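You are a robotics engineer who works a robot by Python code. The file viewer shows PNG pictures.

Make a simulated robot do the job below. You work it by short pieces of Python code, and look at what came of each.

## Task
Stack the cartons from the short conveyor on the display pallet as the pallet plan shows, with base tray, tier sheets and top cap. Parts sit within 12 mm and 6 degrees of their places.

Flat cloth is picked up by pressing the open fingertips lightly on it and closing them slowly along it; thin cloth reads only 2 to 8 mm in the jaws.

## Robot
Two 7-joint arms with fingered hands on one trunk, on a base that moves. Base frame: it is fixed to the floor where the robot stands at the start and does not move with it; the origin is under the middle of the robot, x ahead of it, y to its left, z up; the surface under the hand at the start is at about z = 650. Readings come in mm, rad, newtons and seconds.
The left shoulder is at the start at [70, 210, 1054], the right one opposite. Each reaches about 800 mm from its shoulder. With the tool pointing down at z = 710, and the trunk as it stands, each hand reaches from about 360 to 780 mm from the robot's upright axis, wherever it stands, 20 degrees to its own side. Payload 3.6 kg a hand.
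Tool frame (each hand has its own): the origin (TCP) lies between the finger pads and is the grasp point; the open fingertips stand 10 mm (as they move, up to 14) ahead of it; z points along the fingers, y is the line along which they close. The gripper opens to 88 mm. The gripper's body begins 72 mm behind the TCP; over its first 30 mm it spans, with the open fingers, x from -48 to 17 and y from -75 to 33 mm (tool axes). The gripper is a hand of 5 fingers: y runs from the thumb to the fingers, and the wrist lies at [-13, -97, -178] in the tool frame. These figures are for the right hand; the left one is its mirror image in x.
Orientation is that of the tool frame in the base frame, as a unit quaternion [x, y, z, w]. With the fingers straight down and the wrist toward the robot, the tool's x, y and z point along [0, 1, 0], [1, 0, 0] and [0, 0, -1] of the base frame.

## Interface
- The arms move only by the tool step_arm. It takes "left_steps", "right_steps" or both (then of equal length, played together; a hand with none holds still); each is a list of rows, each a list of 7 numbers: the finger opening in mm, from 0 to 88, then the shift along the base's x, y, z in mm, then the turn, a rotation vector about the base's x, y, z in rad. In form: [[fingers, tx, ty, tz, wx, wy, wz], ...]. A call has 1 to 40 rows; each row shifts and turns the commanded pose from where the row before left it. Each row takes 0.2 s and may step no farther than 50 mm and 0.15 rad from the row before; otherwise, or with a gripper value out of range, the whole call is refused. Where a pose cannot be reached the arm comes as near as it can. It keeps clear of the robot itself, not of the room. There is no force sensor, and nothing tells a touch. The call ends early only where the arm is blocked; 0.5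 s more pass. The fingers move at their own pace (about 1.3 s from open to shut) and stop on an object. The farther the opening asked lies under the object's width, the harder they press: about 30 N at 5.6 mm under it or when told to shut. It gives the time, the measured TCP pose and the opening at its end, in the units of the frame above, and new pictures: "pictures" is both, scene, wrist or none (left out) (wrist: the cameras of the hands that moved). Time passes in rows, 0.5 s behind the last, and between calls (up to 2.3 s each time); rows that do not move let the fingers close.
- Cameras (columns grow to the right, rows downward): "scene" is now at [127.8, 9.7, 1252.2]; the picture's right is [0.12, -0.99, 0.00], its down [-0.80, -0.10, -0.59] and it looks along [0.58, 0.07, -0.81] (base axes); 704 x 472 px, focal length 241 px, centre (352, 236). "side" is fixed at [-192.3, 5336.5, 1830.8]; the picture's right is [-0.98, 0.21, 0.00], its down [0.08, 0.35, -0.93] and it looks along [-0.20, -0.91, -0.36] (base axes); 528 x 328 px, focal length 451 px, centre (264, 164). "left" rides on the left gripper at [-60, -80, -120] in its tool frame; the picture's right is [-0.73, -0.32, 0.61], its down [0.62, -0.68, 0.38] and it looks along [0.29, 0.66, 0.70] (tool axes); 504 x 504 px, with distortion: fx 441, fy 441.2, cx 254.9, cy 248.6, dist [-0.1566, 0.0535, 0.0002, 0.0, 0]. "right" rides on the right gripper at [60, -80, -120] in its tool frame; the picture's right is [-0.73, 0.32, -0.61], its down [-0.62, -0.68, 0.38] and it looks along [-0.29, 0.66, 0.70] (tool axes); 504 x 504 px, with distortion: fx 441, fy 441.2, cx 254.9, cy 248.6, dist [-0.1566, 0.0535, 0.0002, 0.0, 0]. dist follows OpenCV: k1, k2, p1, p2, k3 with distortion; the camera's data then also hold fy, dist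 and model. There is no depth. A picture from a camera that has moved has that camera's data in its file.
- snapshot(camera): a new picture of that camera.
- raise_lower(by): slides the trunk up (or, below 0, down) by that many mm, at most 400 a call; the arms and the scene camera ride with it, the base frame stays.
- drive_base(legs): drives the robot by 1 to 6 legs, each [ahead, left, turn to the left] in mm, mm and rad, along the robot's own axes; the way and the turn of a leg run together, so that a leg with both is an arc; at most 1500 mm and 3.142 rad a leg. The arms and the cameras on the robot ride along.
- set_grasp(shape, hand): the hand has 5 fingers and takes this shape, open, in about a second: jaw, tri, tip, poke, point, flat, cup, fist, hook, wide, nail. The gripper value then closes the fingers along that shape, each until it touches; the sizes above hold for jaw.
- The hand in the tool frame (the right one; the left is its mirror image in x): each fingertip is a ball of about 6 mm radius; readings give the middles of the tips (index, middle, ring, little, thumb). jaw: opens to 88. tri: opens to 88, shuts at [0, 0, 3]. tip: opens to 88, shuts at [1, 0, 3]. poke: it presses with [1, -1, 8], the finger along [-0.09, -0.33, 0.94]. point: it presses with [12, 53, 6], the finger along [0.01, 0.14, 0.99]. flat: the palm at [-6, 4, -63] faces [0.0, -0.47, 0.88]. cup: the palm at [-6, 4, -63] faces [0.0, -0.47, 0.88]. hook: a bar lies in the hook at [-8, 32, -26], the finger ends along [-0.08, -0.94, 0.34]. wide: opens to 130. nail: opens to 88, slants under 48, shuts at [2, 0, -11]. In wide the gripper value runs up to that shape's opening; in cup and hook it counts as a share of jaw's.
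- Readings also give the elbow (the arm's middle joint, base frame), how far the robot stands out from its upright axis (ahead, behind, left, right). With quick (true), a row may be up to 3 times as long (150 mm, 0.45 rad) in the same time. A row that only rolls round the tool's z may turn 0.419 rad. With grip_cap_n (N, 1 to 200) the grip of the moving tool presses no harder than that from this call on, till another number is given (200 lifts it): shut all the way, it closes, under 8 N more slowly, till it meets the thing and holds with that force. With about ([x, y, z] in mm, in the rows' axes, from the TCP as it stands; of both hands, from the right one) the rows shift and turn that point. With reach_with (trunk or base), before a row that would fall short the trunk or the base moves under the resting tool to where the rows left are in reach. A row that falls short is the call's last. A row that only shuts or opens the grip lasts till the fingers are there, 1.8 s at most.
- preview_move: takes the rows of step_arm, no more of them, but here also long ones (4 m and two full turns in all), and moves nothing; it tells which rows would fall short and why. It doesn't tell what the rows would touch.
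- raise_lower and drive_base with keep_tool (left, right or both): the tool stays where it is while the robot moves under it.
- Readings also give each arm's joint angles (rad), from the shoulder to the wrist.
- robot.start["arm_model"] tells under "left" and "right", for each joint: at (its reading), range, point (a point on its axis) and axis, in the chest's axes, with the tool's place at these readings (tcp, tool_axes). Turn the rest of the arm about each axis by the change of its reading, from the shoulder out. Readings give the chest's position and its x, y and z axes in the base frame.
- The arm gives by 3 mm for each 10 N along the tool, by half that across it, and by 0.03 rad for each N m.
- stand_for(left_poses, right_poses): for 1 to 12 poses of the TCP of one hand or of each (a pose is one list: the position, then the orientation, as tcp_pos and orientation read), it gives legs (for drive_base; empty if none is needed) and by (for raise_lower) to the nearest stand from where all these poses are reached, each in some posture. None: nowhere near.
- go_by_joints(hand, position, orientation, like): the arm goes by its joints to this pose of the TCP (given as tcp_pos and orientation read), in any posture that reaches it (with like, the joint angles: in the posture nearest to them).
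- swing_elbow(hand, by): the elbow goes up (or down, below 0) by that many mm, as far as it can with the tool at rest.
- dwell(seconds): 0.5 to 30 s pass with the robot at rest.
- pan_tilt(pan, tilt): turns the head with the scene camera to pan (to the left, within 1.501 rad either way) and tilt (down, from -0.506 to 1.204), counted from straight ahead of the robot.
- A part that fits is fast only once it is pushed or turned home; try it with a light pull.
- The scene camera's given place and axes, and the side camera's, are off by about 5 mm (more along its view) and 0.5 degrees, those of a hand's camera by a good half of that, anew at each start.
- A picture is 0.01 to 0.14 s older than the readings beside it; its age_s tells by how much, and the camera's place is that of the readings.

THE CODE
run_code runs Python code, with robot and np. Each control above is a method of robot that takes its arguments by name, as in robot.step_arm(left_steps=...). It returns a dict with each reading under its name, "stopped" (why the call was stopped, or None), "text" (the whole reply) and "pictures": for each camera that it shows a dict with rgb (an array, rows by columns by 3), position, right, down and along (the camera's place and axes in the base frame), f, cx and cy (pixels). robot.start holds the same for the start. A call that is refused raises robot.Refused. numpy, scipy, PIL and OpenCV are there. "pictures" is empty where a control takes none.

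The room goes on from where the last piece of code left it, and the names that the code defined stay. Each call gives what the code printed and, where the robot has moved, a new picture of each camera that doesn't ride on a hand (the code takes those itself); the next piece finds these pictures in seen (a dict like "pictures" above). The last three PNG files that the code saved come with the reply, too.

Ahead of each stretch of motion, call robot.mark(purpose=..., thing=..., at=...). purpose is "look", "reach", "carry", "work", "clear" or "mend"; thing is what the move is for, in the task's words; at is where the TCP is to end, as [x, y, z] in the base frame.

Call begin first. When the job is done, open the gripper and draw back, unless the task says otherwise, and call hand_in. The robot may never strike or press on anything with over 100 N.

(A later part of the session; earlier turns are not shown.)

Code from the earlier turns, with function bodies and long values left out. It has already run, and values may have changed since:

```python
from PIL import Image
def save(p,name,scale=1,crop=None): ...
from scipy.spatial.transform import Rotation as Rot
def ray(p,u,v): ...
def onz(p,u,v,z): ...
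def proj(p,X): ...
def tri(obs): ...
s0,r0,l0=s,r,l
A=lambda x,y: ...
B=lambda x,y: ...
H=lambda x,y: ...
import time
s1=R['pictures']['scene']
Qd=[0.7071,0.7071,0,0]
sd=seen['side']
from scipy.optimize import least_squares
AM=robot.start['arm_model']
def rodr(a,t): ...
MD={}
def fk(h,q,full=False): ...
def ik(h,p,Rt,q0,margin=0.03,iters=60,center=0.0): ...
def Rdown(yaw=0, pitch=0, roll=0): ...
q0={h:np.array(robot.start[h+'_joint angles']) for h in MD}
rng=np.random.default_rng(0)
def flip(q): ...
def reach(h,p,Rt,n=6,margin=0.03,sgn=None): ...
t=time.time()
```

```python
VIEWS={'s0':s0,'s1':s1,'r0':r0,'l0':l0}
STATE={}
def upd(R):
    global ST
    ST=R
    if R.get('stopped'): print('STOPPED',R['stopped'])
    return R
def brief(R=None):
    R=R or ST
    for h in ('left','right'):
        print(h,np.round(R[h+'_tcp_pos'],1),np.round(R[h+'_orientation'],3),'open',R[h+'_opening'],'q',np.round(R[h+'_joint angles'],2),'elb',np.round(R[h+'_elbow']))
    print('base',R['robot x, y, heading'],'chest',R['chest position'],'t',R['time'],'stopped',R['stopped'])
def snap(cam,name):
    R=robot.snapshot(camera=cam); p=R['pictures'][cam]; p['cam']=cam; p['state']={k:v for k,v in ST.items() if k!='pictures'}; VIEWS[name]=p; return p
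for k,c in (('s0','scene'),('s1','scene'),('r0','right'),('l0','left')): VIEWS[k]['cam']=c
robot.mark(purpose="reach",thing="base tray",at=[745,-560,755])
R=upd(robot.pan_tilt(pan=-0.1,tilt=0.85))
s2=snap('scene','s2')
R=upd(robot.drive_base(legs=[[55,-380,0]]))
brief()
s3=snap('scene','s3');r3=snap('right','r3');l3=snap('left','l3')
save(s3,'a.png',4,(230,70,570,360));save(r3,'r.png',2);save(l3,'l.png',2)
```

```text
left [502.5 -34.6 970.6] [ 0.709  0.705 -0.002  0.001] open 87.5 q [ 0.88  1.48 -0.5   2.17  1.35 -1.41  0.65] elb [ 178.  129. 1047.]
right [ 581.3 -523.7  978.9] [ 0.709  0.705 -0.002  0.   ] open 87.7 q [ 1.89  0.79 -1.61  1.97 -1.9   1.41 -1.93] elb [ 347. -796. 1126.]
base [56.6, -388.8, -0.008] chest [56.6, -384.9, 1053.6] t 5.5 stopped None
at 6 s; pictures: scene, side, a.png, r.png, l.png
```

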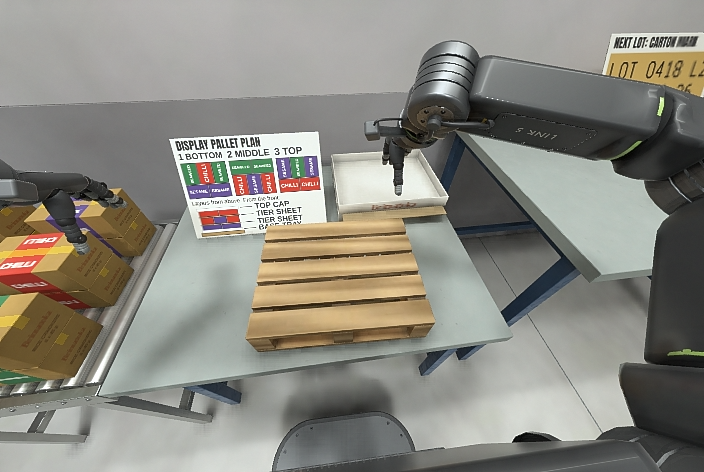

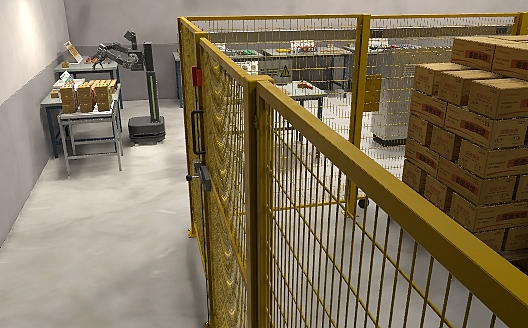

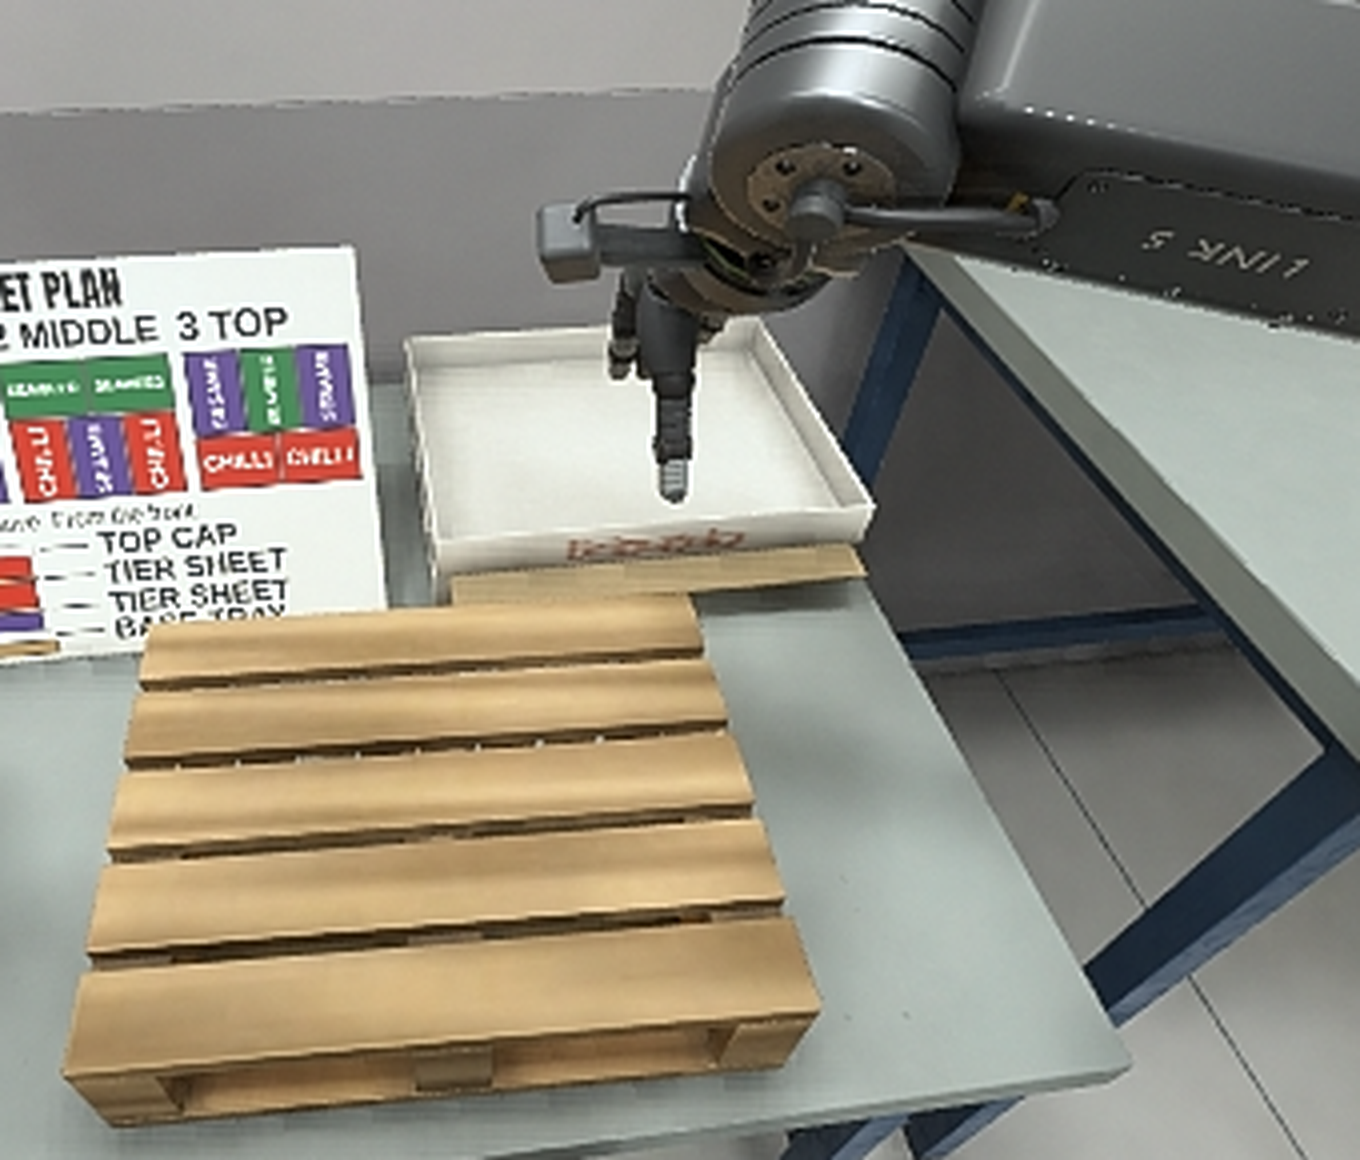

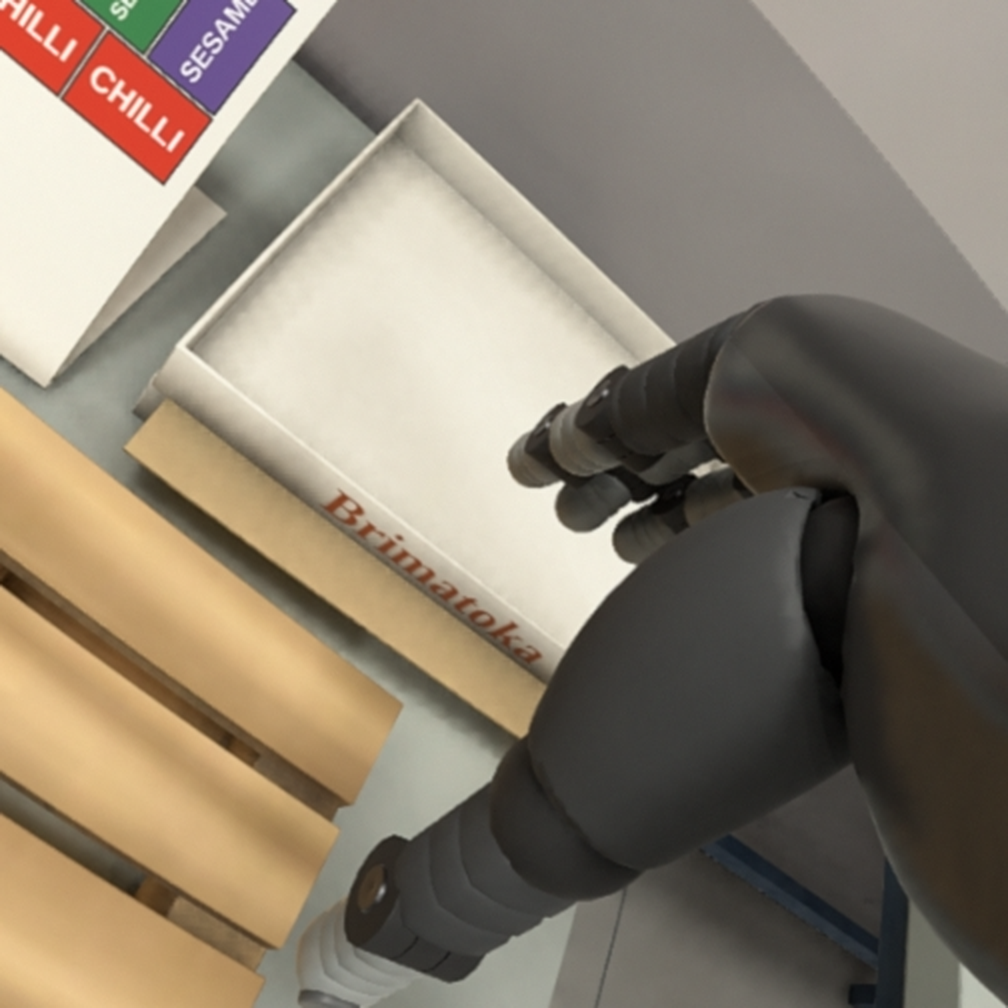

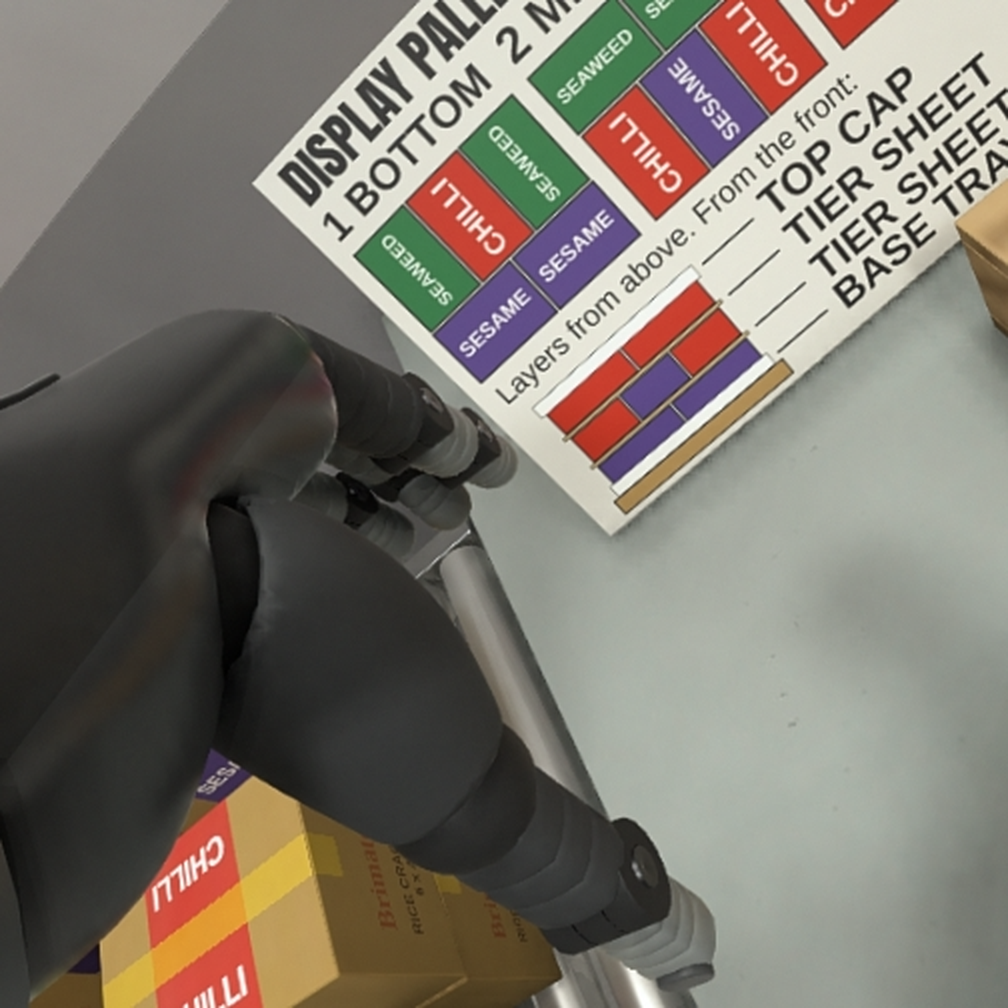

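```python
save(s3,'a.png',4,(0,110,340,420))
save(s1,'b.png',4,(110,110,450,340))
save(s2,'c.png',4,(280,90,620,380))
```

```text
at 6 s; pictures: a.png, b.png, c.png
```

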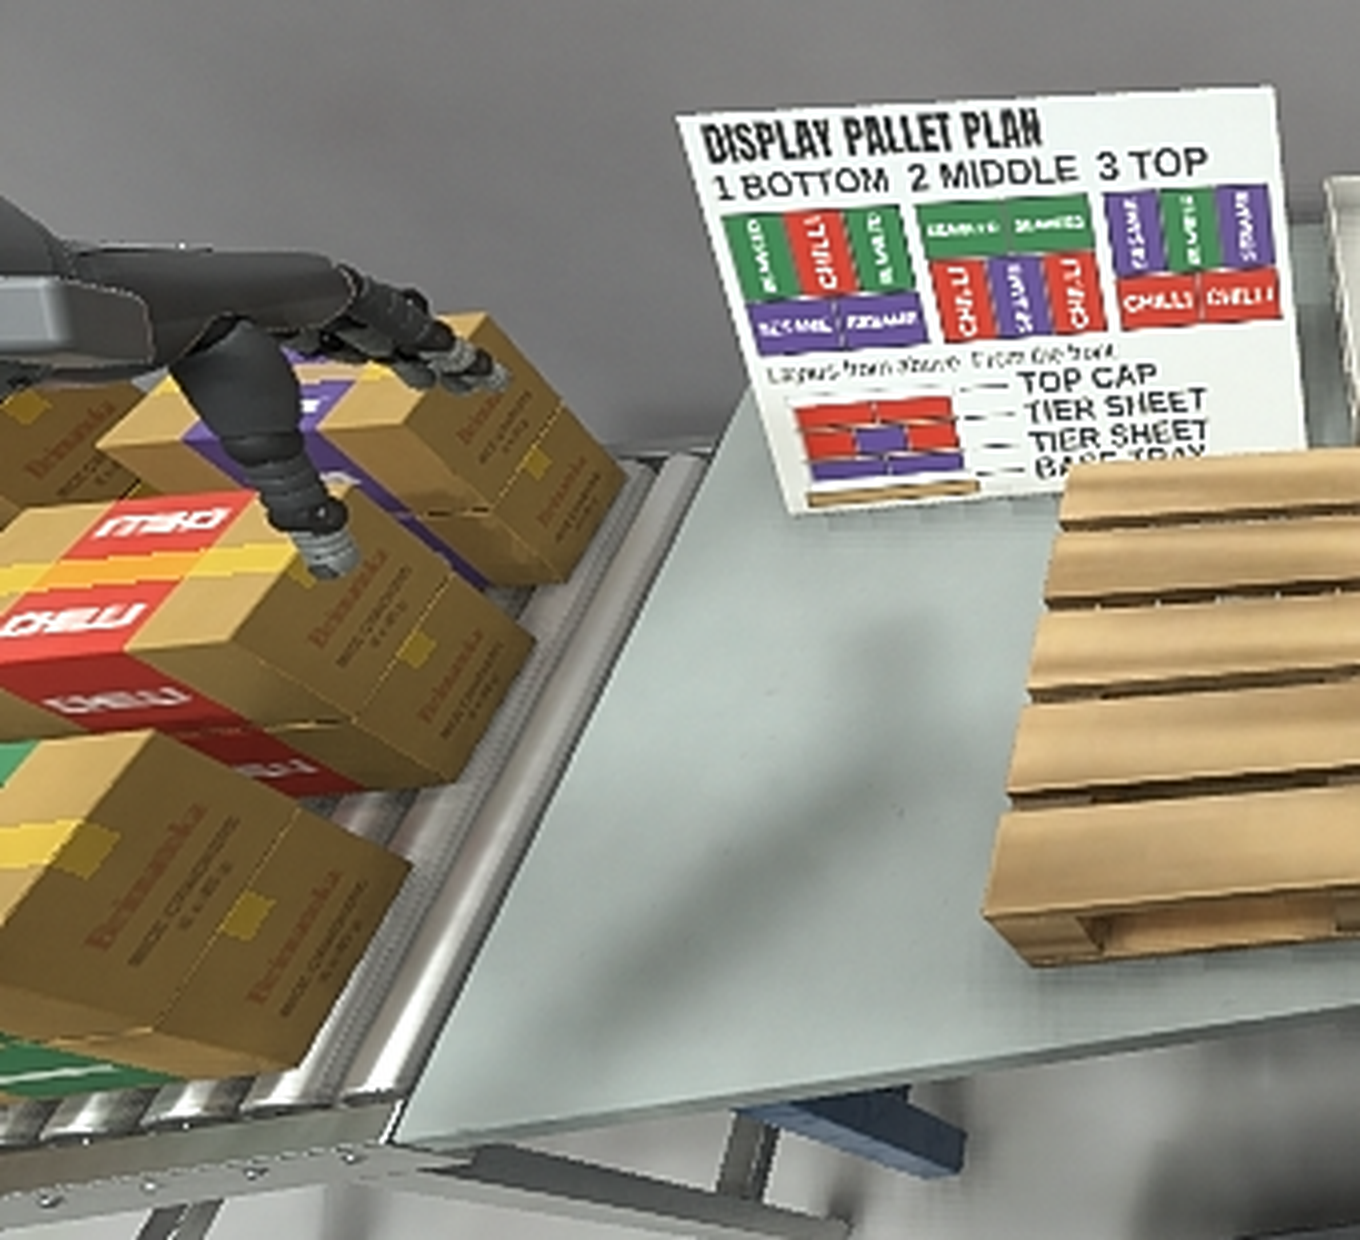

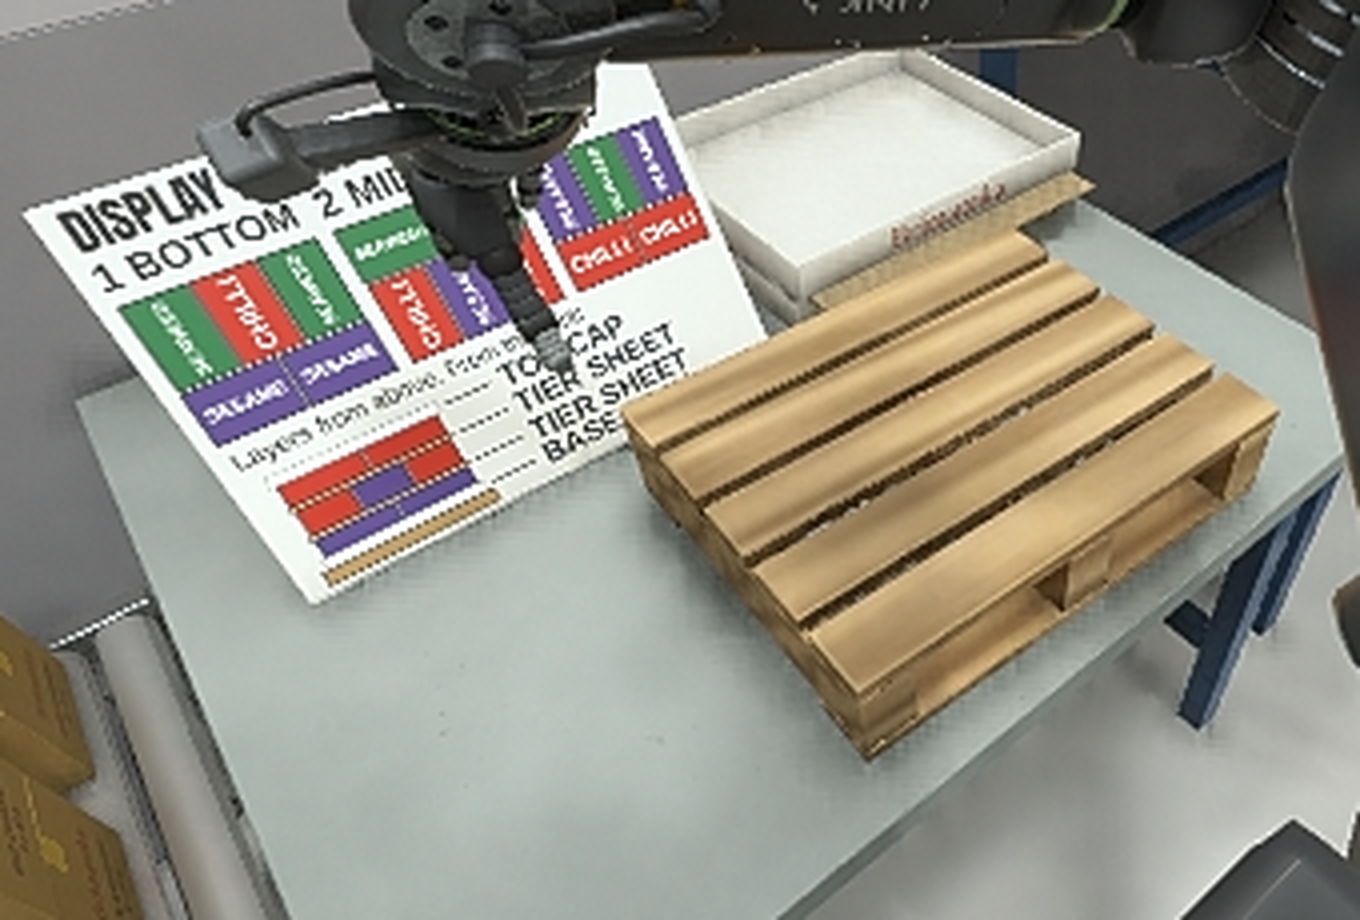

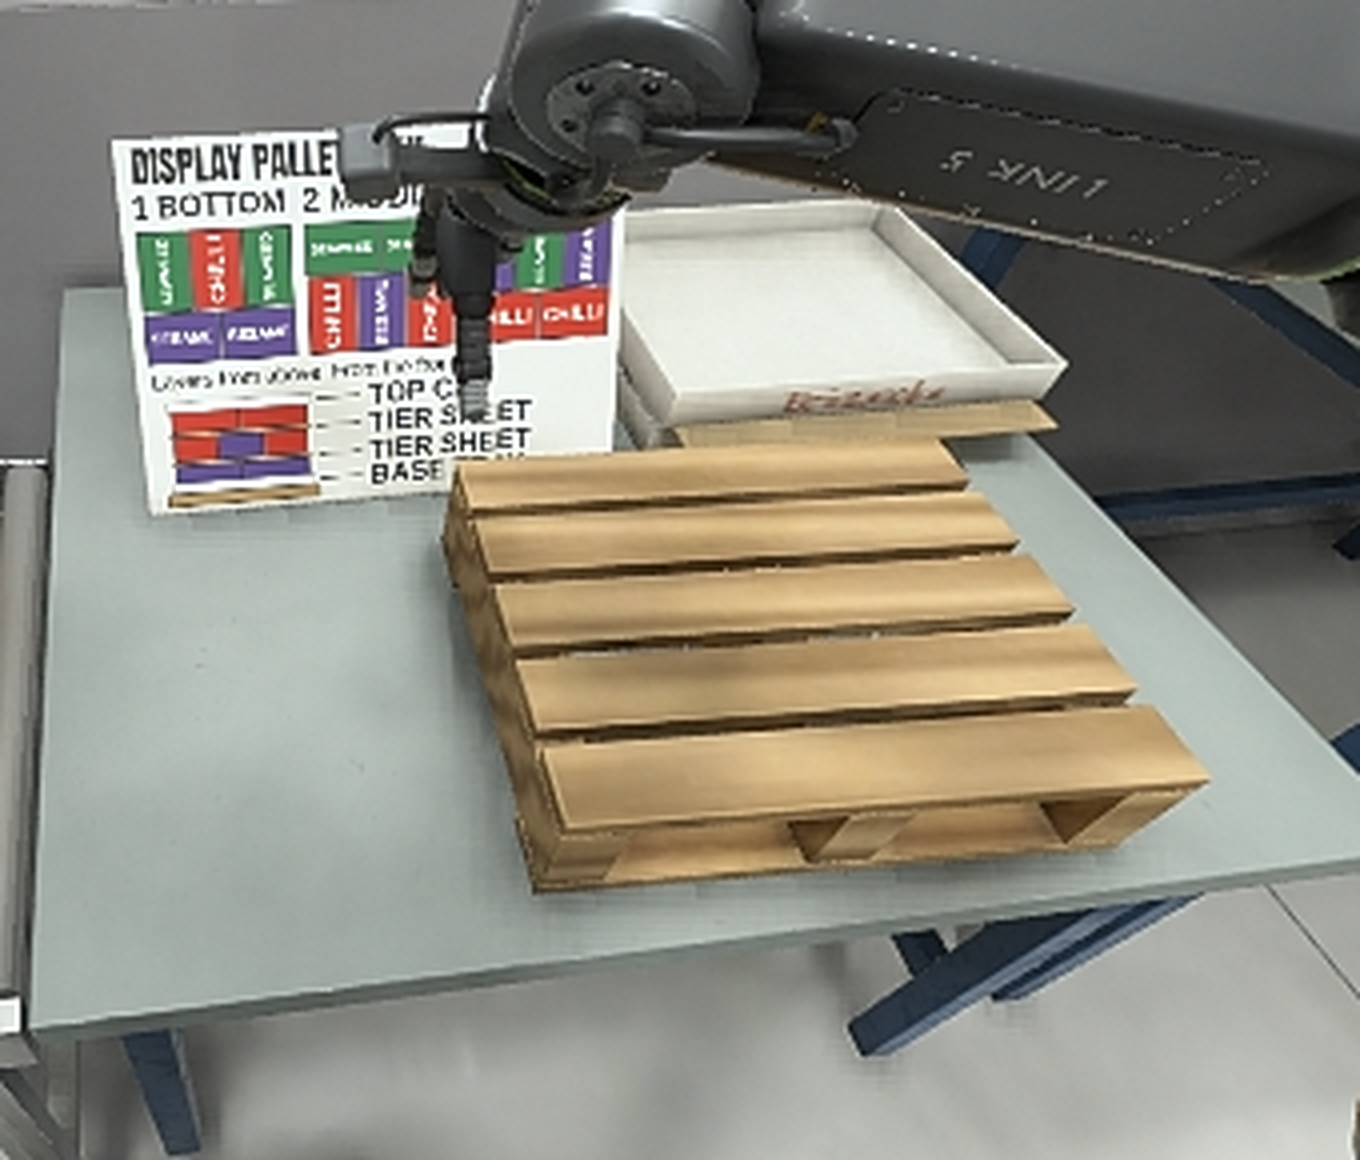

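```python
def crop(x0,y0,sc): return lambda x,y:(x0+x/sc-0.5,y0+y/sc-0.5)
C=crop(110,110,4);D=crop(280,90,4);E=crop(230,70,4);F=crop(0,110,4)
OBS={
'pal_bl':dict(s0=B(413,489),s1=C(620,408),s2=D(458,463),s3=E(150,626),r0=H(432,596),l3=H(954,224)),
'pal_br':dict(s0=B(980,541),s1=C(1018,228),s2=D(940,438),s3=E(692,595),r3=H(402,707)),
'pal_fr':dict(s0=B(1230,970),s1=C(1279,410),s2=D(1210,779),s3=E(822,1009)),
'pal_fl':dict(s0=B(462,875),s1=C(858,692),s2=D(565,829),s3=E(63,1077)),
'pal_fl0':dict(s0=B(413,932),s1=C(868,760),s2=D(533,892),s3=E(112,1128)),
'pal_fr0':dict(s0=B(1085,1020),s1=C(1249,490),s2=D(1115,847),s3=E(783,1066)),
'tray_fl':dict(s0=B(672,441),s1=C(800,266),s2=D(677,392),s3=E(433,541),r3=H(181,346)),
'tray_fr':dict(s0=B(1161,477),s1=C(1082,133),s2=D(1069,365),s3=E(875,505)),
'tray_br':dict(s0=B(975,254),s3=E(757,316)),
'tray_bl':dict(s3=E(404,337),r3=H(417,99)),
'sheet_fr':dict(s0=B(1128,548),s1=C(1097,186),s2=D(1058,428),s3=E(866,575)),
'board_tl':dict(s0=B(112,93),s1=C(22,212),s2=D(111,139),s3=F(675,116),l3=H(253,183)),
'board_bl':dict(s0=B(85,491),s1=C(313,603),s2=D(151,514),s3=F(790,514),l3=H(611,535),r0=H(52,303)),
'plan1_tl':dict(s0=B(119,197),s1=C(118,306),s2=D(135,231),s3=F(720,214),l3=H(355,256)),
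'plan1_bl':dict(s0=B(108,338),s1=C(218,450),s2=D(148,365),s3=F(759,357),l3=H(481,383),r0=H(201,133)),
'plan1_br':dict(s0=B(262,347),s1=C(393,369),s2=D(296,354),s3=F(929,342),l3=H(640,233),r0=H(391,292)),
'plan1_tr':dict(s0=B(281,204),s1=C(318,237),s2=D(291,224),s3=F(899,203),l3=H(514,94),r0=H(512,146)),
'plan2_tl':dict(s0=B(296,206),s2=D(305,223),s3=F(914,204),l3=H(527,81),r0=H(528,162)),
'plan2_bl':dict(s0=B(277,347),s2=D(309,354),s3=F(943,343),l3=H(656,219),r0=H(402,305)),
'plan3_br':dict(s3=F(1281,318),r3=H(165,184),s1=C(708,236),s2=D(606,335),s0=B(607,368)),
'table_fl':dict(s0=A(1180,915),s2=D(28,1029),s3=F(392,1143)),
'table_bl':dict(s0=A(1310,212),s1=C(75,402),s2=D(63,289)),
'chi2_fr':dict(s0=A(1110,475),s3=F(232,643)),
'chi2_br':dict(s0=A(1145,358),l0=H(884,123)),
'chi2_bl':dict(s0=A(897,341),l0=H(580,393)),
'chi2_fl':dict(s0=A(835,458),l0=H(697,575)),
'ses2_fr':dict(s0=A(1162,310),l0=H(812,79),s3=F(410,420)),
'ses2_br':dict(s0=A(1187,222),l0=H(692,9),s3=F(484,311)),
'ses2_fl':dict(s0=A(922,297),l0=H(537,331),s3=F(96,446)),
'ses2_bl':dict(s0=A(968,210),l0=H(467,226)),
'sea2_br':dict(s0=A(1089,539),s3=F(154,729)),
'sea2_bl':dict(s0=A(798,520),l0=H(773,691)),
'ses3_br':dict(s0=A(820,91),l0=H(254,251)),
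'sea3_br':dict(s0=A(565,395),l0=H(439,872)),
'sea1_fr0':dict(s0=A(1092,838),s3=F(299,1067)),
}
def toolpt(st,h,v): return np.array(st[h+'_tcp_pos'])+Rot.from_quat(st[h+'_orientation']).apply(v)
KNOWN=[('s0',toolpt(robot.start,'right',[0.4,-49.6,1.1]),B(465,418)),('s0',toolpt(robot.start,'left',[0.1,-49.2,1.3]),A(552,429)),
       ('s3',toolpt(ST,'right',[0.4,-49.6,1.1]),E(674,490)),('s3',toolpt(ST,'left',[0.1,-49.2,1.3]),F(330,565))]
CAL={c:np.zeros(6) for c in ('scene','left','right')}
def cal(p,c=None,extra=None):
    c=CAL[p['cam']] if c is None else c
    if extra is not None: c=c+extra
    M=np.array([p['right'],p['down'],p['along']]).T
    q=dict(p);q['position']=np.array(p['position'])+M@c[:3]
    M2=M@Rot.from_rotvec(c[3:]).as_matrix()
    q['right'],q['down'],q['along']=M2.T
    return q
names=list(OBS);vn=sorted({v for o in OBS.values() for v in o})
X0=np.array([tri([(VIEWS[v],*uv) for v,uv in OBS[n].items()])[0] for n in names])
cams=['scene','left','right']
def unpack(x):
    c=x[:18].reshape(3,6);e=x[18:18+6*len(vn)].reshape(-1,6);X=x[18+6*len(vn):].reshape(-1,3);return c,e,X
def res(x,show=False):
    c,e,X=unpack(x);P={v:cal(VIEWS[v],c[cams.index(VIEWS[v]['cam'])],e[i]) for i,v in enumerate(vn)}
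    out=[]
    for n,Xi in zip(names,X):
        rr={v:(proj(P[v],Xi)[0]-uv) for v,uv in OBS[n].items()}
        for v in rr: out.append(rr[v]/(0.4 if v[0]=='s' else 0.6))
        if show: print(n,Xi.round(1),{v:float(np.linalg.norm(t).round(1)) for v,t in rr.items()})
    for v,Xk,uv in KNOWN:
        out.append((proj(P[v],Xk)[0]-uv)/0.8)
        if show: print('known',proj(P[v],Xk)[0]-uv)
    out.append((c/np.array([[5,5,7,.008,.008,.008],[3,3,4,.005,.005,.005],[3,3,4,.005,.005,.005]])).ravel())
    out.append((e/np.array([.5,.5,.5,.001,.001,.001])).ravel())
    g=lambda n:X[names.index(n)]
    for grp in (['pal_bl','pal_br','pal_fr','pal_fl'],['pal_fl0','pal_fr0','table_fl','table_bl','board_bl'],['tray_fl','tray_fr','tray_br','tray_bl'],[n for n in names if n[3]=='2' and n[:3] in('chi','ses','sea')],['ses3_br','sea3_br']):
        z=np.array([g(n)[2] for n in grp]);out.append((z-z.mean())/0.7)
    out.append((g('pal_fl')-g('pal_fl0'))[:2]/0.7);out.append((g('pal_fr')-g('pal_fr0'))[:2]/0.7)
    return np.concatenate(out)
sol=least_squares(res,np.r_[np.zeros(18+6*len(vn)),X0.ravel()],loss='soft_l1',x_scale='jac')
c,e,X=unpack(sol.x);res(sol.x,True);print(c);print(e)
PT=dict(zip(names,X))
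for i,k in enumerate(cams): CAL[k]=c[i].copy()
```

```text
pal_bl [ 702.2 -211.4  740.1] {'s0': 1.4, 's1': 0.4, 's2': 0.3, 's3': 0.1, 'r0': 0.5, 'l3': 1.4}
pal_br [ 693.5 -613.   740.3] {'s0': 0.5, 's1': 0.6, 's2': 0.2, 's3': 0.2, 'r3': 0.6}
pal_fr [ 377.2 -605.3  740.1] {'s0': 0.2, 's1': 0.5, 's2': 0.3, 's3': 0.2}
pal_fl [ 384.  -205.7  740.1] {'s0': 0.2, 's1': 0.4, 's2': 0.1, 's3': 0.3}
pal_fl0 [ 384.1 -205.6  651.2] {'s0': 0.2, 's1': 0.2, 's2': 0.3, 's3': 0.3}
pal_fr0 [ 376.8 -605.5  651.1] {'s0': 0.3, 's1': 1.7, 's2': 0.1, 's3': 0.1}
tray_fl [ 783.1 -426.   732.2] {'s0': 0.6, 's1': 0.7, 's2': 0.0, 's3': 0.8, 'r3': 0.3}
tray_fr [ 790.7 -796.5  732.2] {'s0': 0.4, 's1': 0.4, 's2': 0.3, 's3': 0.3}
tray_br [1101.7 -788.3  732.4] {'s0': 0.3, 's3': 0.4}
tray_bl [1094.7 -417.2  732.2] {'s3': 0.4, 'r3': 0.3}
sheet_fr [ 751.  -786.4  691.6] {'s0': 0.2, 's1': 0.2, 's2': 0.1, 's3': 0.1}
board_tl [904.3  42.3 914.4] {'s0': 0.2, 's1': 0.0, 's2': 0.2, 's3': 0.1, 'l3': 0.2}
board_bl [755.7  39.6 651.4] {'s0': 0.4, 's1': 0.3, 's2': 0.2, 's3': 0.4, 'l3': 0.1, 'r0': 1.0}
plan1_tl [870.5  30.3 855.1] {'s0': 0.5, 's1': 0.3, 's2': 0.3, 's3': 0.3, 'l3': 0.3}
plan1_bl [819.5  30.5 763.8] {'s0': 0.4, 's1': 0.7, 's2': 0.2, 's3': 0.0, 'l3': 0.3, 'r0': 0.4}
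plan1_br [822.7 -96.1 764.9] {'s0': 0.4, 's1': 1.4, 's2': 0.3, 's3': 0.3, 'l3': 0.1, 'r0': 3.0}
plan1_tr [875.4 -94.7 853.8] {'s0': 0.2, 's1': 0.4, 's2': 0.2, 's3': 0.4, 'l3': 0.5, 'r0': 0.7}
plan2_tl [ 874.4 -105.5  854.2] {'s0': 0.0, 's2': 0.4, 's3': 0.1, 'l3': 0.5, 'r0': 0.2}
plan2_bl [ 821.1 -107.6  766.1] {'s0': 0.2, 's2': 0.6, 's3': 0.3, 'l3': 0.3, 'r0': 0.7}
plan3_br [ 828.9 -368.9  764. ] {'s3': 0.1, 'r3': 0.0, 's1': 0.5, 's2': 0.3, 's0': 0.3}
table_fl [332.  114.1 650.7] {'s0': 0.2, 's2': 0.3, 's3': 0.7}
table_bl [1124.7  134.6  651.2] {'s0': 0.4, 's1': 0.2, 's2': 0.2}
chi2_fr [540.5 181.4 817.8] {'s0': 0.5, 's3': 0.7}
chi2_br [652.8 185.8 818.1] {'s0': 0.1, 'l0': 0.1}
chi2_bl [648.9 358.4 818.2] {'s0': 0.4, 'l0': 0.2}
chi2_fl [537.  356.1 817.9] {'s0': 0.5, 'l0': 0.2}
ses2_fr [708.6 185.9 816.5] {'s0': 0.2, 'l0': 1.1, 's3': 1.0}
ses2_br [818.2 190.5 818.5] {'s0': 0.0, 'l0': 0.2, 's3': 0.5}
ses2_fl [701.6 360.3 817.9] {'s0': 0.4, 'l0': 0.0, 's3': 0.2}
ses2_bl [813.7 363.2 818.3] {'s0': 0.7, 'l0': 0.4}
sea2_br [488.6 182.2 818.5] {'s0': 0.5, 's3': 0.3}
sea2_bl [483.3 354.5 818.2] {'s0': 0.4, 'l0': 0.2}
ses3_br [815.4 451.6 902.2] {'s0': 0.2, 'l0': 0.1}
sea3_br [458.5 442.2 902.4] {'s0': 10.3, 'l0': 0.4}
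sea1_fr0 [374.4 181.8 651.8] {'s0': 0.3, 's3': 0.2}
known [-0.549  0.378]
known [ 0.254 -0.499]
known [-0.116 -0.686]
known [ 0.372 -0.751]
[[ 7.198 -2.614 11.066 -0.003  0.009 -0.002]
 [-3.584 -0.246  0.526 -0.005 -0.    -0.004]
 [ 1.282 -0.547  5.313  0.002  0.003 -0.005]]
[[-0.483 -0.443  0.138  0.    -0.001 -0.   ]
 [ 0.344  0.427 -0.129 -0.001  0.001  0.   ]
 [ 0.023 -0.06   0.221  0.     0.    -0.   ]
 [ 0.009  0.045 -0.16   0.    -0.    -0.   ]
 [ 0.116  0.208 -0.137  0.001  0.     0.   ]
 [-0.277  0.046 -0.238 -0.    -0.001 -0.001]
 [ 0.145  0.014  0.12  -0.     0.    -0.001]
 [ 0.031 -0.33   0.306 -0.     0.001  0.001]]
at 6 s; pictures: none, as the robot has not moved
```

```python
from PIL import ImageDraw
from scipy.spatial.transform import Slerp
def Rz(a): return rodr(np.array([0,0,1.]),a)
def cur(h): return np.array(ST[h+'_tcp_pos'],float),Rot.from_quat(ST[h+'_orientation']).as_matrix()
CMD={}
def sync(*hs):
    for h in hs or ('left','right'):
        p,Rm=cur(h); CMD[h]=dict(p=p,R=Rm,g=CMD.get(h,{}).get('g',88))
def dense(start,wps,blend):
    # wps: list of (p,R,g); returns dense samples with rounded corners
    W=[start]+list(wps); segs=[]
    qs=[Rot.from_matrix(w[1]).as_quat() for w in W]
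    for i in range(1,len(qs)):
        if qs[i]@qs[i-1]<0: qs[i]=-qs[i]
    V=[np.r_[w[0],q,w[2]] for w,q in zip(W,qs)]
    def ln(a,b): return max(np.linalg.norm(a[:3]-b[:3]),600*np.linalg.norm(a[3:7]-b[3:7]),1e-6)
    pts=[V[0]]
    for i in range(1,len(V)-1):
        b=blend[i-1] if hasattr(blend,'__len__') else blend
        a=V[i]+(V[i-1]-V[i])*min(0.5,b/ln(V[i-1],V[i]));c=V[i]+(V[i+1]-V[i])*min(0.5,b/ln(V[i+1],V[i]))
        pts+=list(np.linspace(pts[-1],a,30)[1:])
        for t in np.linspace(0,1,30)[1:]: pts.append((1-t)**2*a+2*t*(1-t)*V[i]+t*t*c)
    pts+=list(np.linspace(pts[-1],V[-1],30)[1:])
    pts=np.array(pts);pts[:,3:7]/=np.linalg.norm(pts[:,3:7],axis=1)[:,None]
    return pts
def plan(h,wps,v=42,w=0.135,blend=40,v0=14,v1=8,acc=12,n=None,start=None):
    c=start or CMD[h];g=c['g'];Rl=c['R'];W=[]
    for wp in wps:
        wp=list(wp) if isinstance(wp,tuple) else [wp]
        if len(wp)>1 and wp[1] is not None: Rl=wp[1]
        if len(wp)>2 and wp[2] is not None: g=wp[2]
        W.append((np.array(wp[0],float),Rl,g))
    P=dense((c['p'],c['R'],c['g']),W,blend)
    rr=Rot.from_quat(P[:,3:7])
    ds=np.maximum(np.linalg.norm(np.diff(P[:,:3],axis=0),axis=1),(rr[1:]*rr[:-1].inv()).magnitude()*v/w)+1e-6
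    S=np.r_[0,np.cumsum(ds)];L=S[-1]
    def prof(n): i=np.arange(n); return np.minimum(np.minimum(v0+acc*i,v1+acc*(n-1-i)),v).astype(float)
    if n is None:
        n=1
        while prof(n).sum()<L: n+=1
    st=prof(n);st*=L/st.sum();si=np.cumsum(st)
    Q=np.array([np.interp(si,S,P[:,k]) for k in range(8)]).T
    rows=[];p=c['p'];Rm=Rot.from_matrix(c['R'])
    for q in Q:
        Rn=Rot.from_quat(q[3:7]);rows.append([float(q[7]),*map(float,q[:3]-p),*map(float,(Rn*Rm.inv()).as_rotvec())]);p=q[:3];Rm=Rn
    return rows
def endof(h,rows,start=None):
    c=start or CMD[h];p=c['p'].copy();Rm=c['R'].copy()
    for r in rows: p=p+r[1:4];Rm=Rot.from_rotvec(r[4:7]).as_matrix()@Rm
    return dict(p=p,R=Rm,g=rows[-1][0])
def pad(rows,n): return rows+[[rows[-1][0],0,0,0,0,0,0]]*(n-len(rows))
def play(left=None,right=None,preview=False,**kw):
    n=max(len(left or []),len(right or []));a={}
    if left: a['left_steps']=pad(left,n)
    if right: a['right_steps']=pad(right,n)
    if preview:
        R=robot.preview_move(**a);print(R['text']);return R
    for k in range(0,n,40):
        b={kk:vv[k:k+40] for kk,vv in a.items()}
        R=upd(robot.step_arm(**b,**kw))
        for h in ('left','right'):
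            if h+'_steps' in b: CMD[h]=endof(h,b[h+'_steps'])
        extra=[l for l in R['text'].split('\n') if not any(l.startswith(x) for x in ('time','left_','right_','trunk travel','robot x','stands out','chest','head pan'))]
        if extra: print('NOTE',extra)
        if R['stopped'] or extra and any('short' in e for e in extra): break
    for h in ('left','right'):
        if h+'_steps' in a:
            p,Rm=cur(h);print(h,'at',p.round(1),'err',(p-CMD[h]['p']).round(1),Rot.from_matrix(Rm@CMD[h]['R'].T).as_rotvec().round(3),'open',ST[h+'_opening'],'q',np.round(ST[h+'_joint angles'],2),'rows',n)
    return R
def grip(g): return [[g,0,0,0,0,0,0]]
def boxsegs(c,yaw,L,W,Hh,top_only=False):
    # c = centre of top face; W along local x, L along local y
    T=[np.array(c,float)+Rz(yaw)@[sx*W/2,sy*L/2,0] for sx,sy in ((-1,1),(1,1),(1,-1),(-1,-1))]
    S=[(T[i],T[(i+1)%4]) for i in range(4)]
    if not top_only:
        Bt=[t-[0,0,Hh] for t in T];S+=[(Bt[i],Bt[(i+1)%4]) for i in range(4)]+[(T[i],Bt[i]) for i in range(4)]
    return S
def overlay(p,segs,name,sc=2,cr=None,pts=(),col=(0,255,255)):
    q=cal(p);im=Image.fromarray(p['rgb']);cr=cr or (0,0,im.width,im.height)
    im=im.crop(cr);im=im.resize((im.width*sc,im.height*sc),Image.LANCZOS);d=ImageDraw.Draw(im)
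    f=lambda X:(proj(q,X)+0.5-cr[:2])*sc
    for a,b in segs:
        X=np.linspace(a,b,12)
        if ((X-q['position'])@q['along']).min()<20: continue
        d.line([tuple(u) for u in f(X)],fill=col,width=1)
    for X in pts:
        u=f(X)[0];d.ellipse([u[0]-3,u[1]-3,u[0]+3,u[1]+3],outline=(255,0,255))
    im.save(name)
PC=np.mean([PT[k] for k in ('pal_bl','pal_br','pal_fr','pal_fl')],axis=0);PY=-0.0195
TC=np.mean([PT[k] for k in ('tray_bl','tray_br','tray_fr','tray_fl')],axis=0);TY=0.024
print(PC,TC)
sync()
tg=TC+Rz(TY)@[-154.3,0,-19]
print(tg)
rows=plan('right',[(tg+[-15,0,110],Rdown(TY),45),(tg+[0,0,50],None,None),(tg,)])
rows2=plan('right',[(tg+[0,0,95],),([520,-590,815],),(PC+Rz(PY)@[-154.3,0,65],Rdown(PY)),(PC+Rz(PY)@[-154.3,0,22],)],start=endof('right',rows),blend=[40,120,30])
play(right=rows+rows2,preview=True);print(len(rows),len(rows2))
print('table fr',onz(cal(s3),*E(1130,1066),651),onz(cal(s3),*E(900,638),651))
overlay(r3,boxsegs(TC,TY,370.5,311.5,40)+boxsegs(PC,PY,400,317,89,True),'r.png')
```

```text
[ 539.237 -408.861  740.14 ] [ 942.567 -606.996  732.239]
[ 788.312 -610.699  713.239]
every row is in reach
right fingertips at the last pose, as now bent (base frame): [[433.0, -403.0, 761.0], [434.0, -417.0, 759.0], [434.0, -431.0, 762.0], [431.0, -444.0, 778.0], [334.0, -407.0, 761.0]]
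12 17
table fr [ 354.616 -817.629  651.   ] [ 713.05 -814.49  651.  ]
at 6 s; pictures: scene, side, r.png
```

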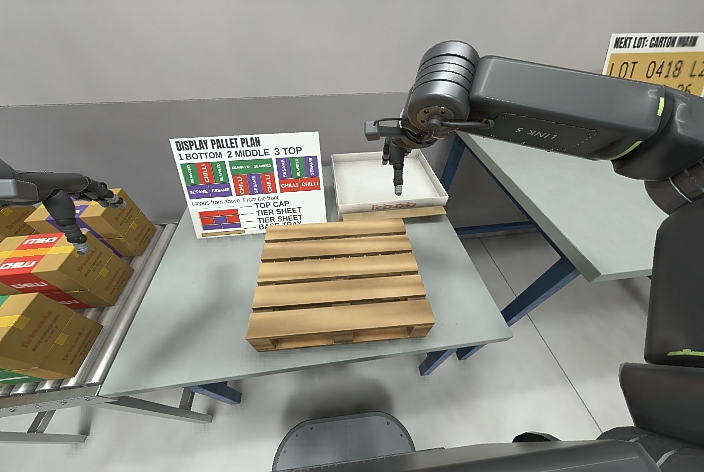

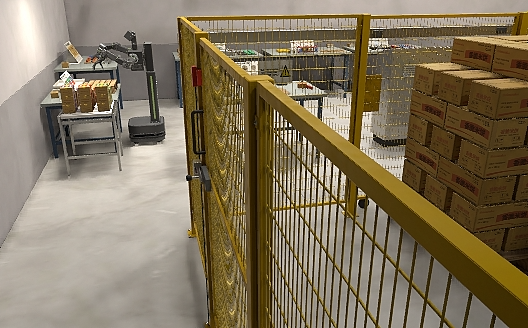

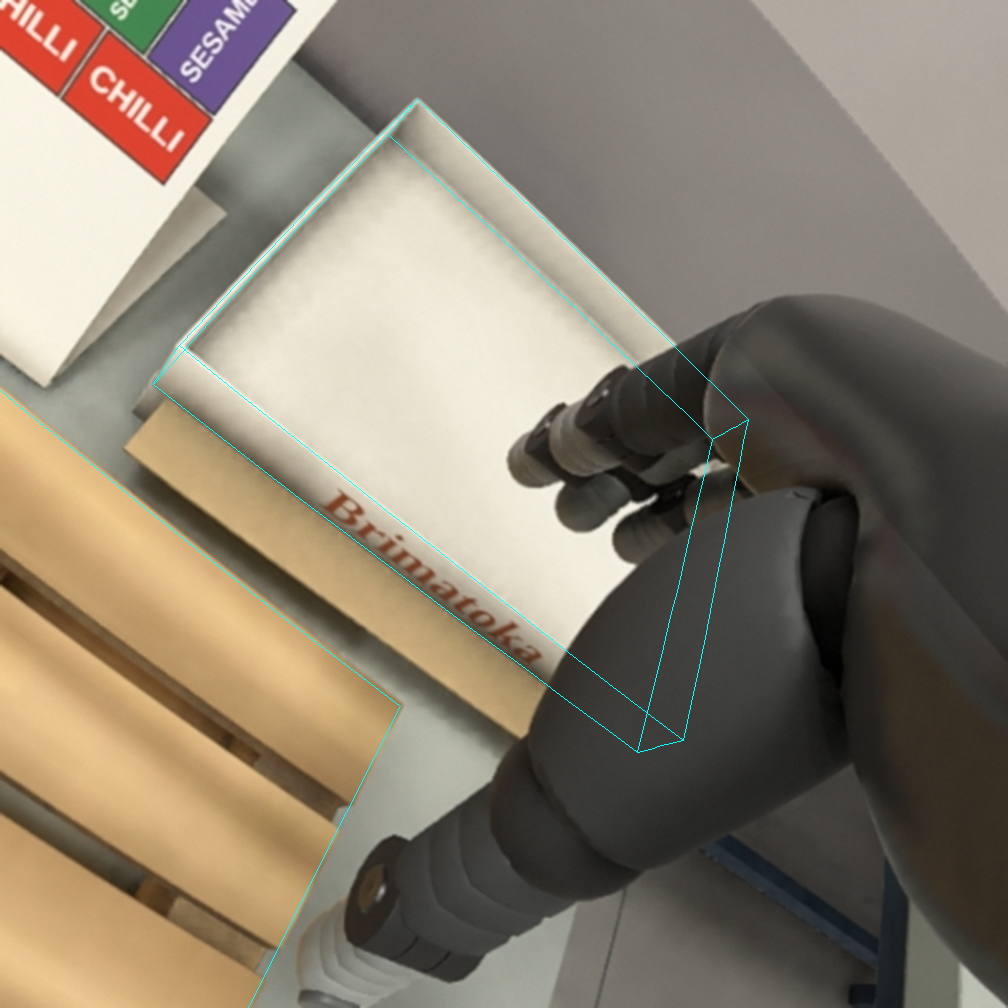

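```python
robot.mark(purpose="reach",thing="base tray",at=list(tg))
play(right=plan('right',[(tg+[-15,0,120],Rdown(TY),45),(tg+[0,0,45],)],blend=70))
r4=snap('right','r4');s4=snap('scene','s4')
overlay(r4,boxsegs(TC,TY,370.5,311.5,40)+boxsegs(PC,PY,400,317,89,True),'r.png',pts=[tg])
overlay(s4,boxsegs(TC,TY,370.5,311.5,40)+boxsegs(PC,PY,400,317,89,True),'a.png',5,(300,100,500,270),pts=[toolpt(ST,'right',t) for t in ST['right_fingertips']])
print(ST['right_fingertips'])
```

```text
NOTE ["right joints allow a turn about the tool's z of: [0.873, 0.0]"]
right at [ 787.7 -613.8  758.6] err [-0.6 -3.1  0.4] [ 0.001 -0.001  0.001] open 44.6 q [ 1.44  0.42 -1.76  0.76 -1.77  0.71 -2.66] rows 11
[[5.1, 28.3, 3.3], [-8.7, 29.0, 3.7], [-23.1, 29.6, 0.0], [-36.0, 31.0, -10.0], [-0.6, -29.4, 2.1]]
at 9 s; pictures: scene, side, r.png, a.png
```

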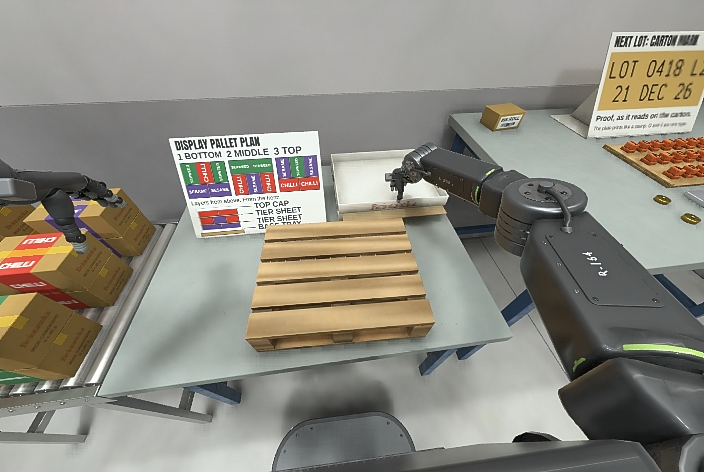

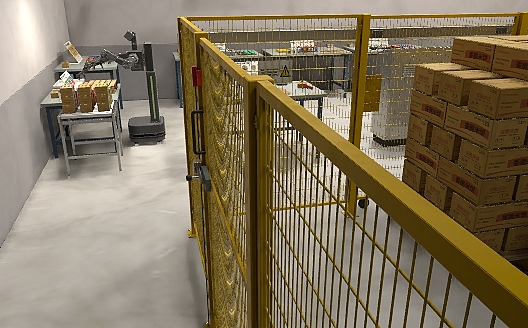

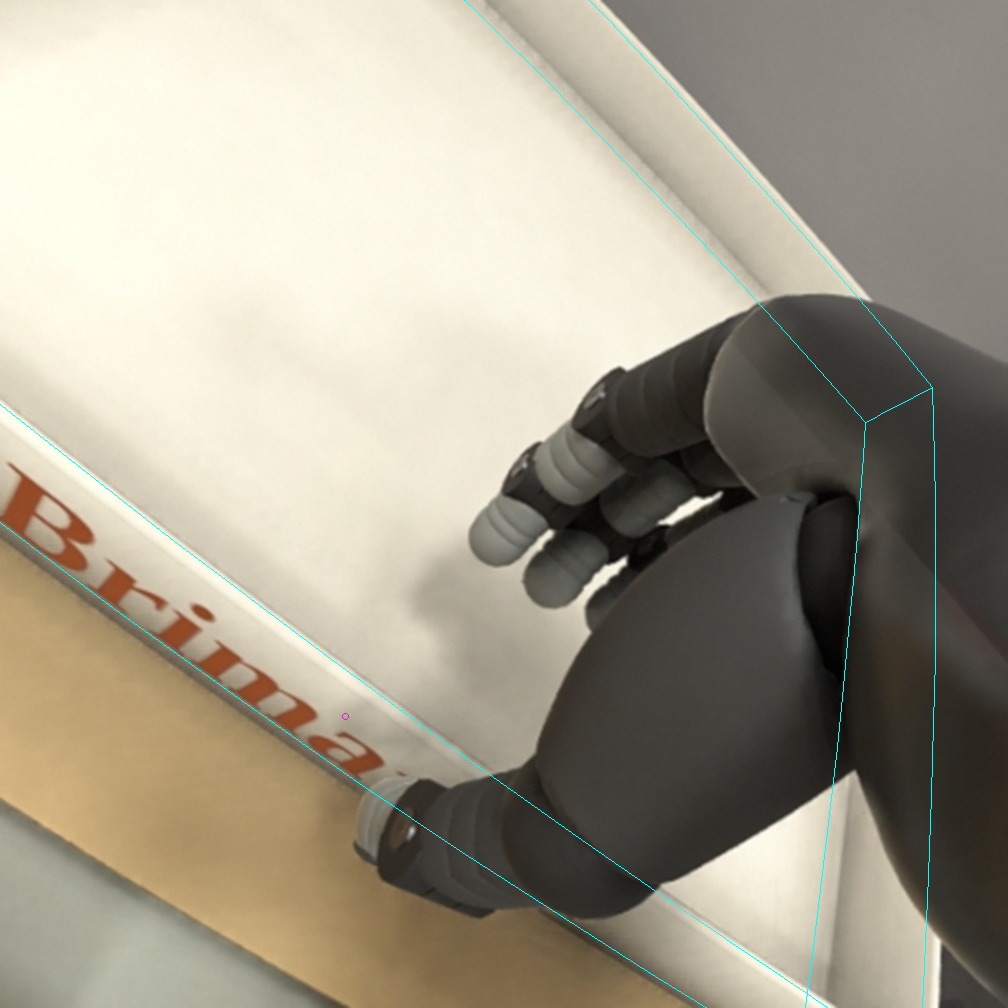

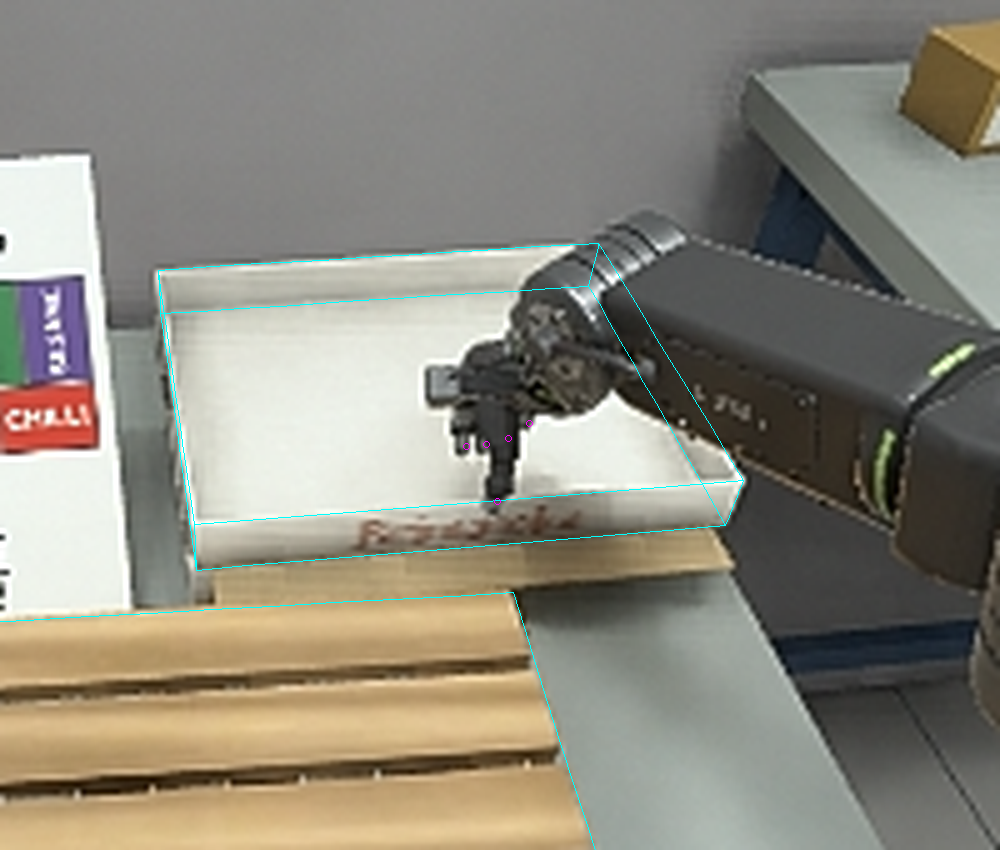

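```python
Rr=robot.snapshot(camera='scene');print([k for k in Rr.keys()])
CMD['right']['p']=cur('right')[0]
play(right=plan('right',[(tg,)],v=20,v0=10,v1=6)+grip(0))
print(ST['right_fingertips'])
robot.mark(purpose="carry",thing="base tray",at=list(PC+Rz(PY)@[-154.3,0,21]))
play(right=plan('right',[(tg+[-3,0,45],),(tg+[-20,0,100],)],v=25,v0=6,acc=6))
print(ST['right_fingertips'])
r5=snap('right','r5');s5=snap('scene','s5')
save(r5,'r.png',2);save(s5,'a.png',5,(300,100,500,270))
```

```text
['stopped', 'text', 'taken', 'pictures']
NOTE ["right joints allow a turn about the tool's z of: [0.524, 0.0]"]
right at [ 788.5 -610.   712.4] err [ 0.2  0.7 -0.8] [ 0.    -0.003  0.004] open 0.8 q [ 1.34  0.33 -1.74  0.59 -1.73  0.63 -2.76] rows 5
[[5.2, 1.9, 3.2], [-5.3, 2.9, 0.5], [-22.8, 0.9, 0.5], [-36.7, 1.5, -11.1], [0.7, -8.0, 0.9]]
NOTE ["right joints allow a turn about the tool's z of: [1.047, -0.175]"]
right at [ 770.2 -609.8  813. ] err [ 1.9  0.9 -0.2] [0.001 0.001 0.001] open 0.0 q [ 1.58  0.53 -1.81  1.02 -1.81  0.8  -2.52] rows 8
[[5.7, 2.7, 3.3], [-8.0, 2.0, 2.2], [-23.5, -0.1, -0.9], [-35.8, -0.4, -9.4], [1.9, -7.4, 1.1]]
at 15 s; pictures: scene, side, r.png, a.png
```

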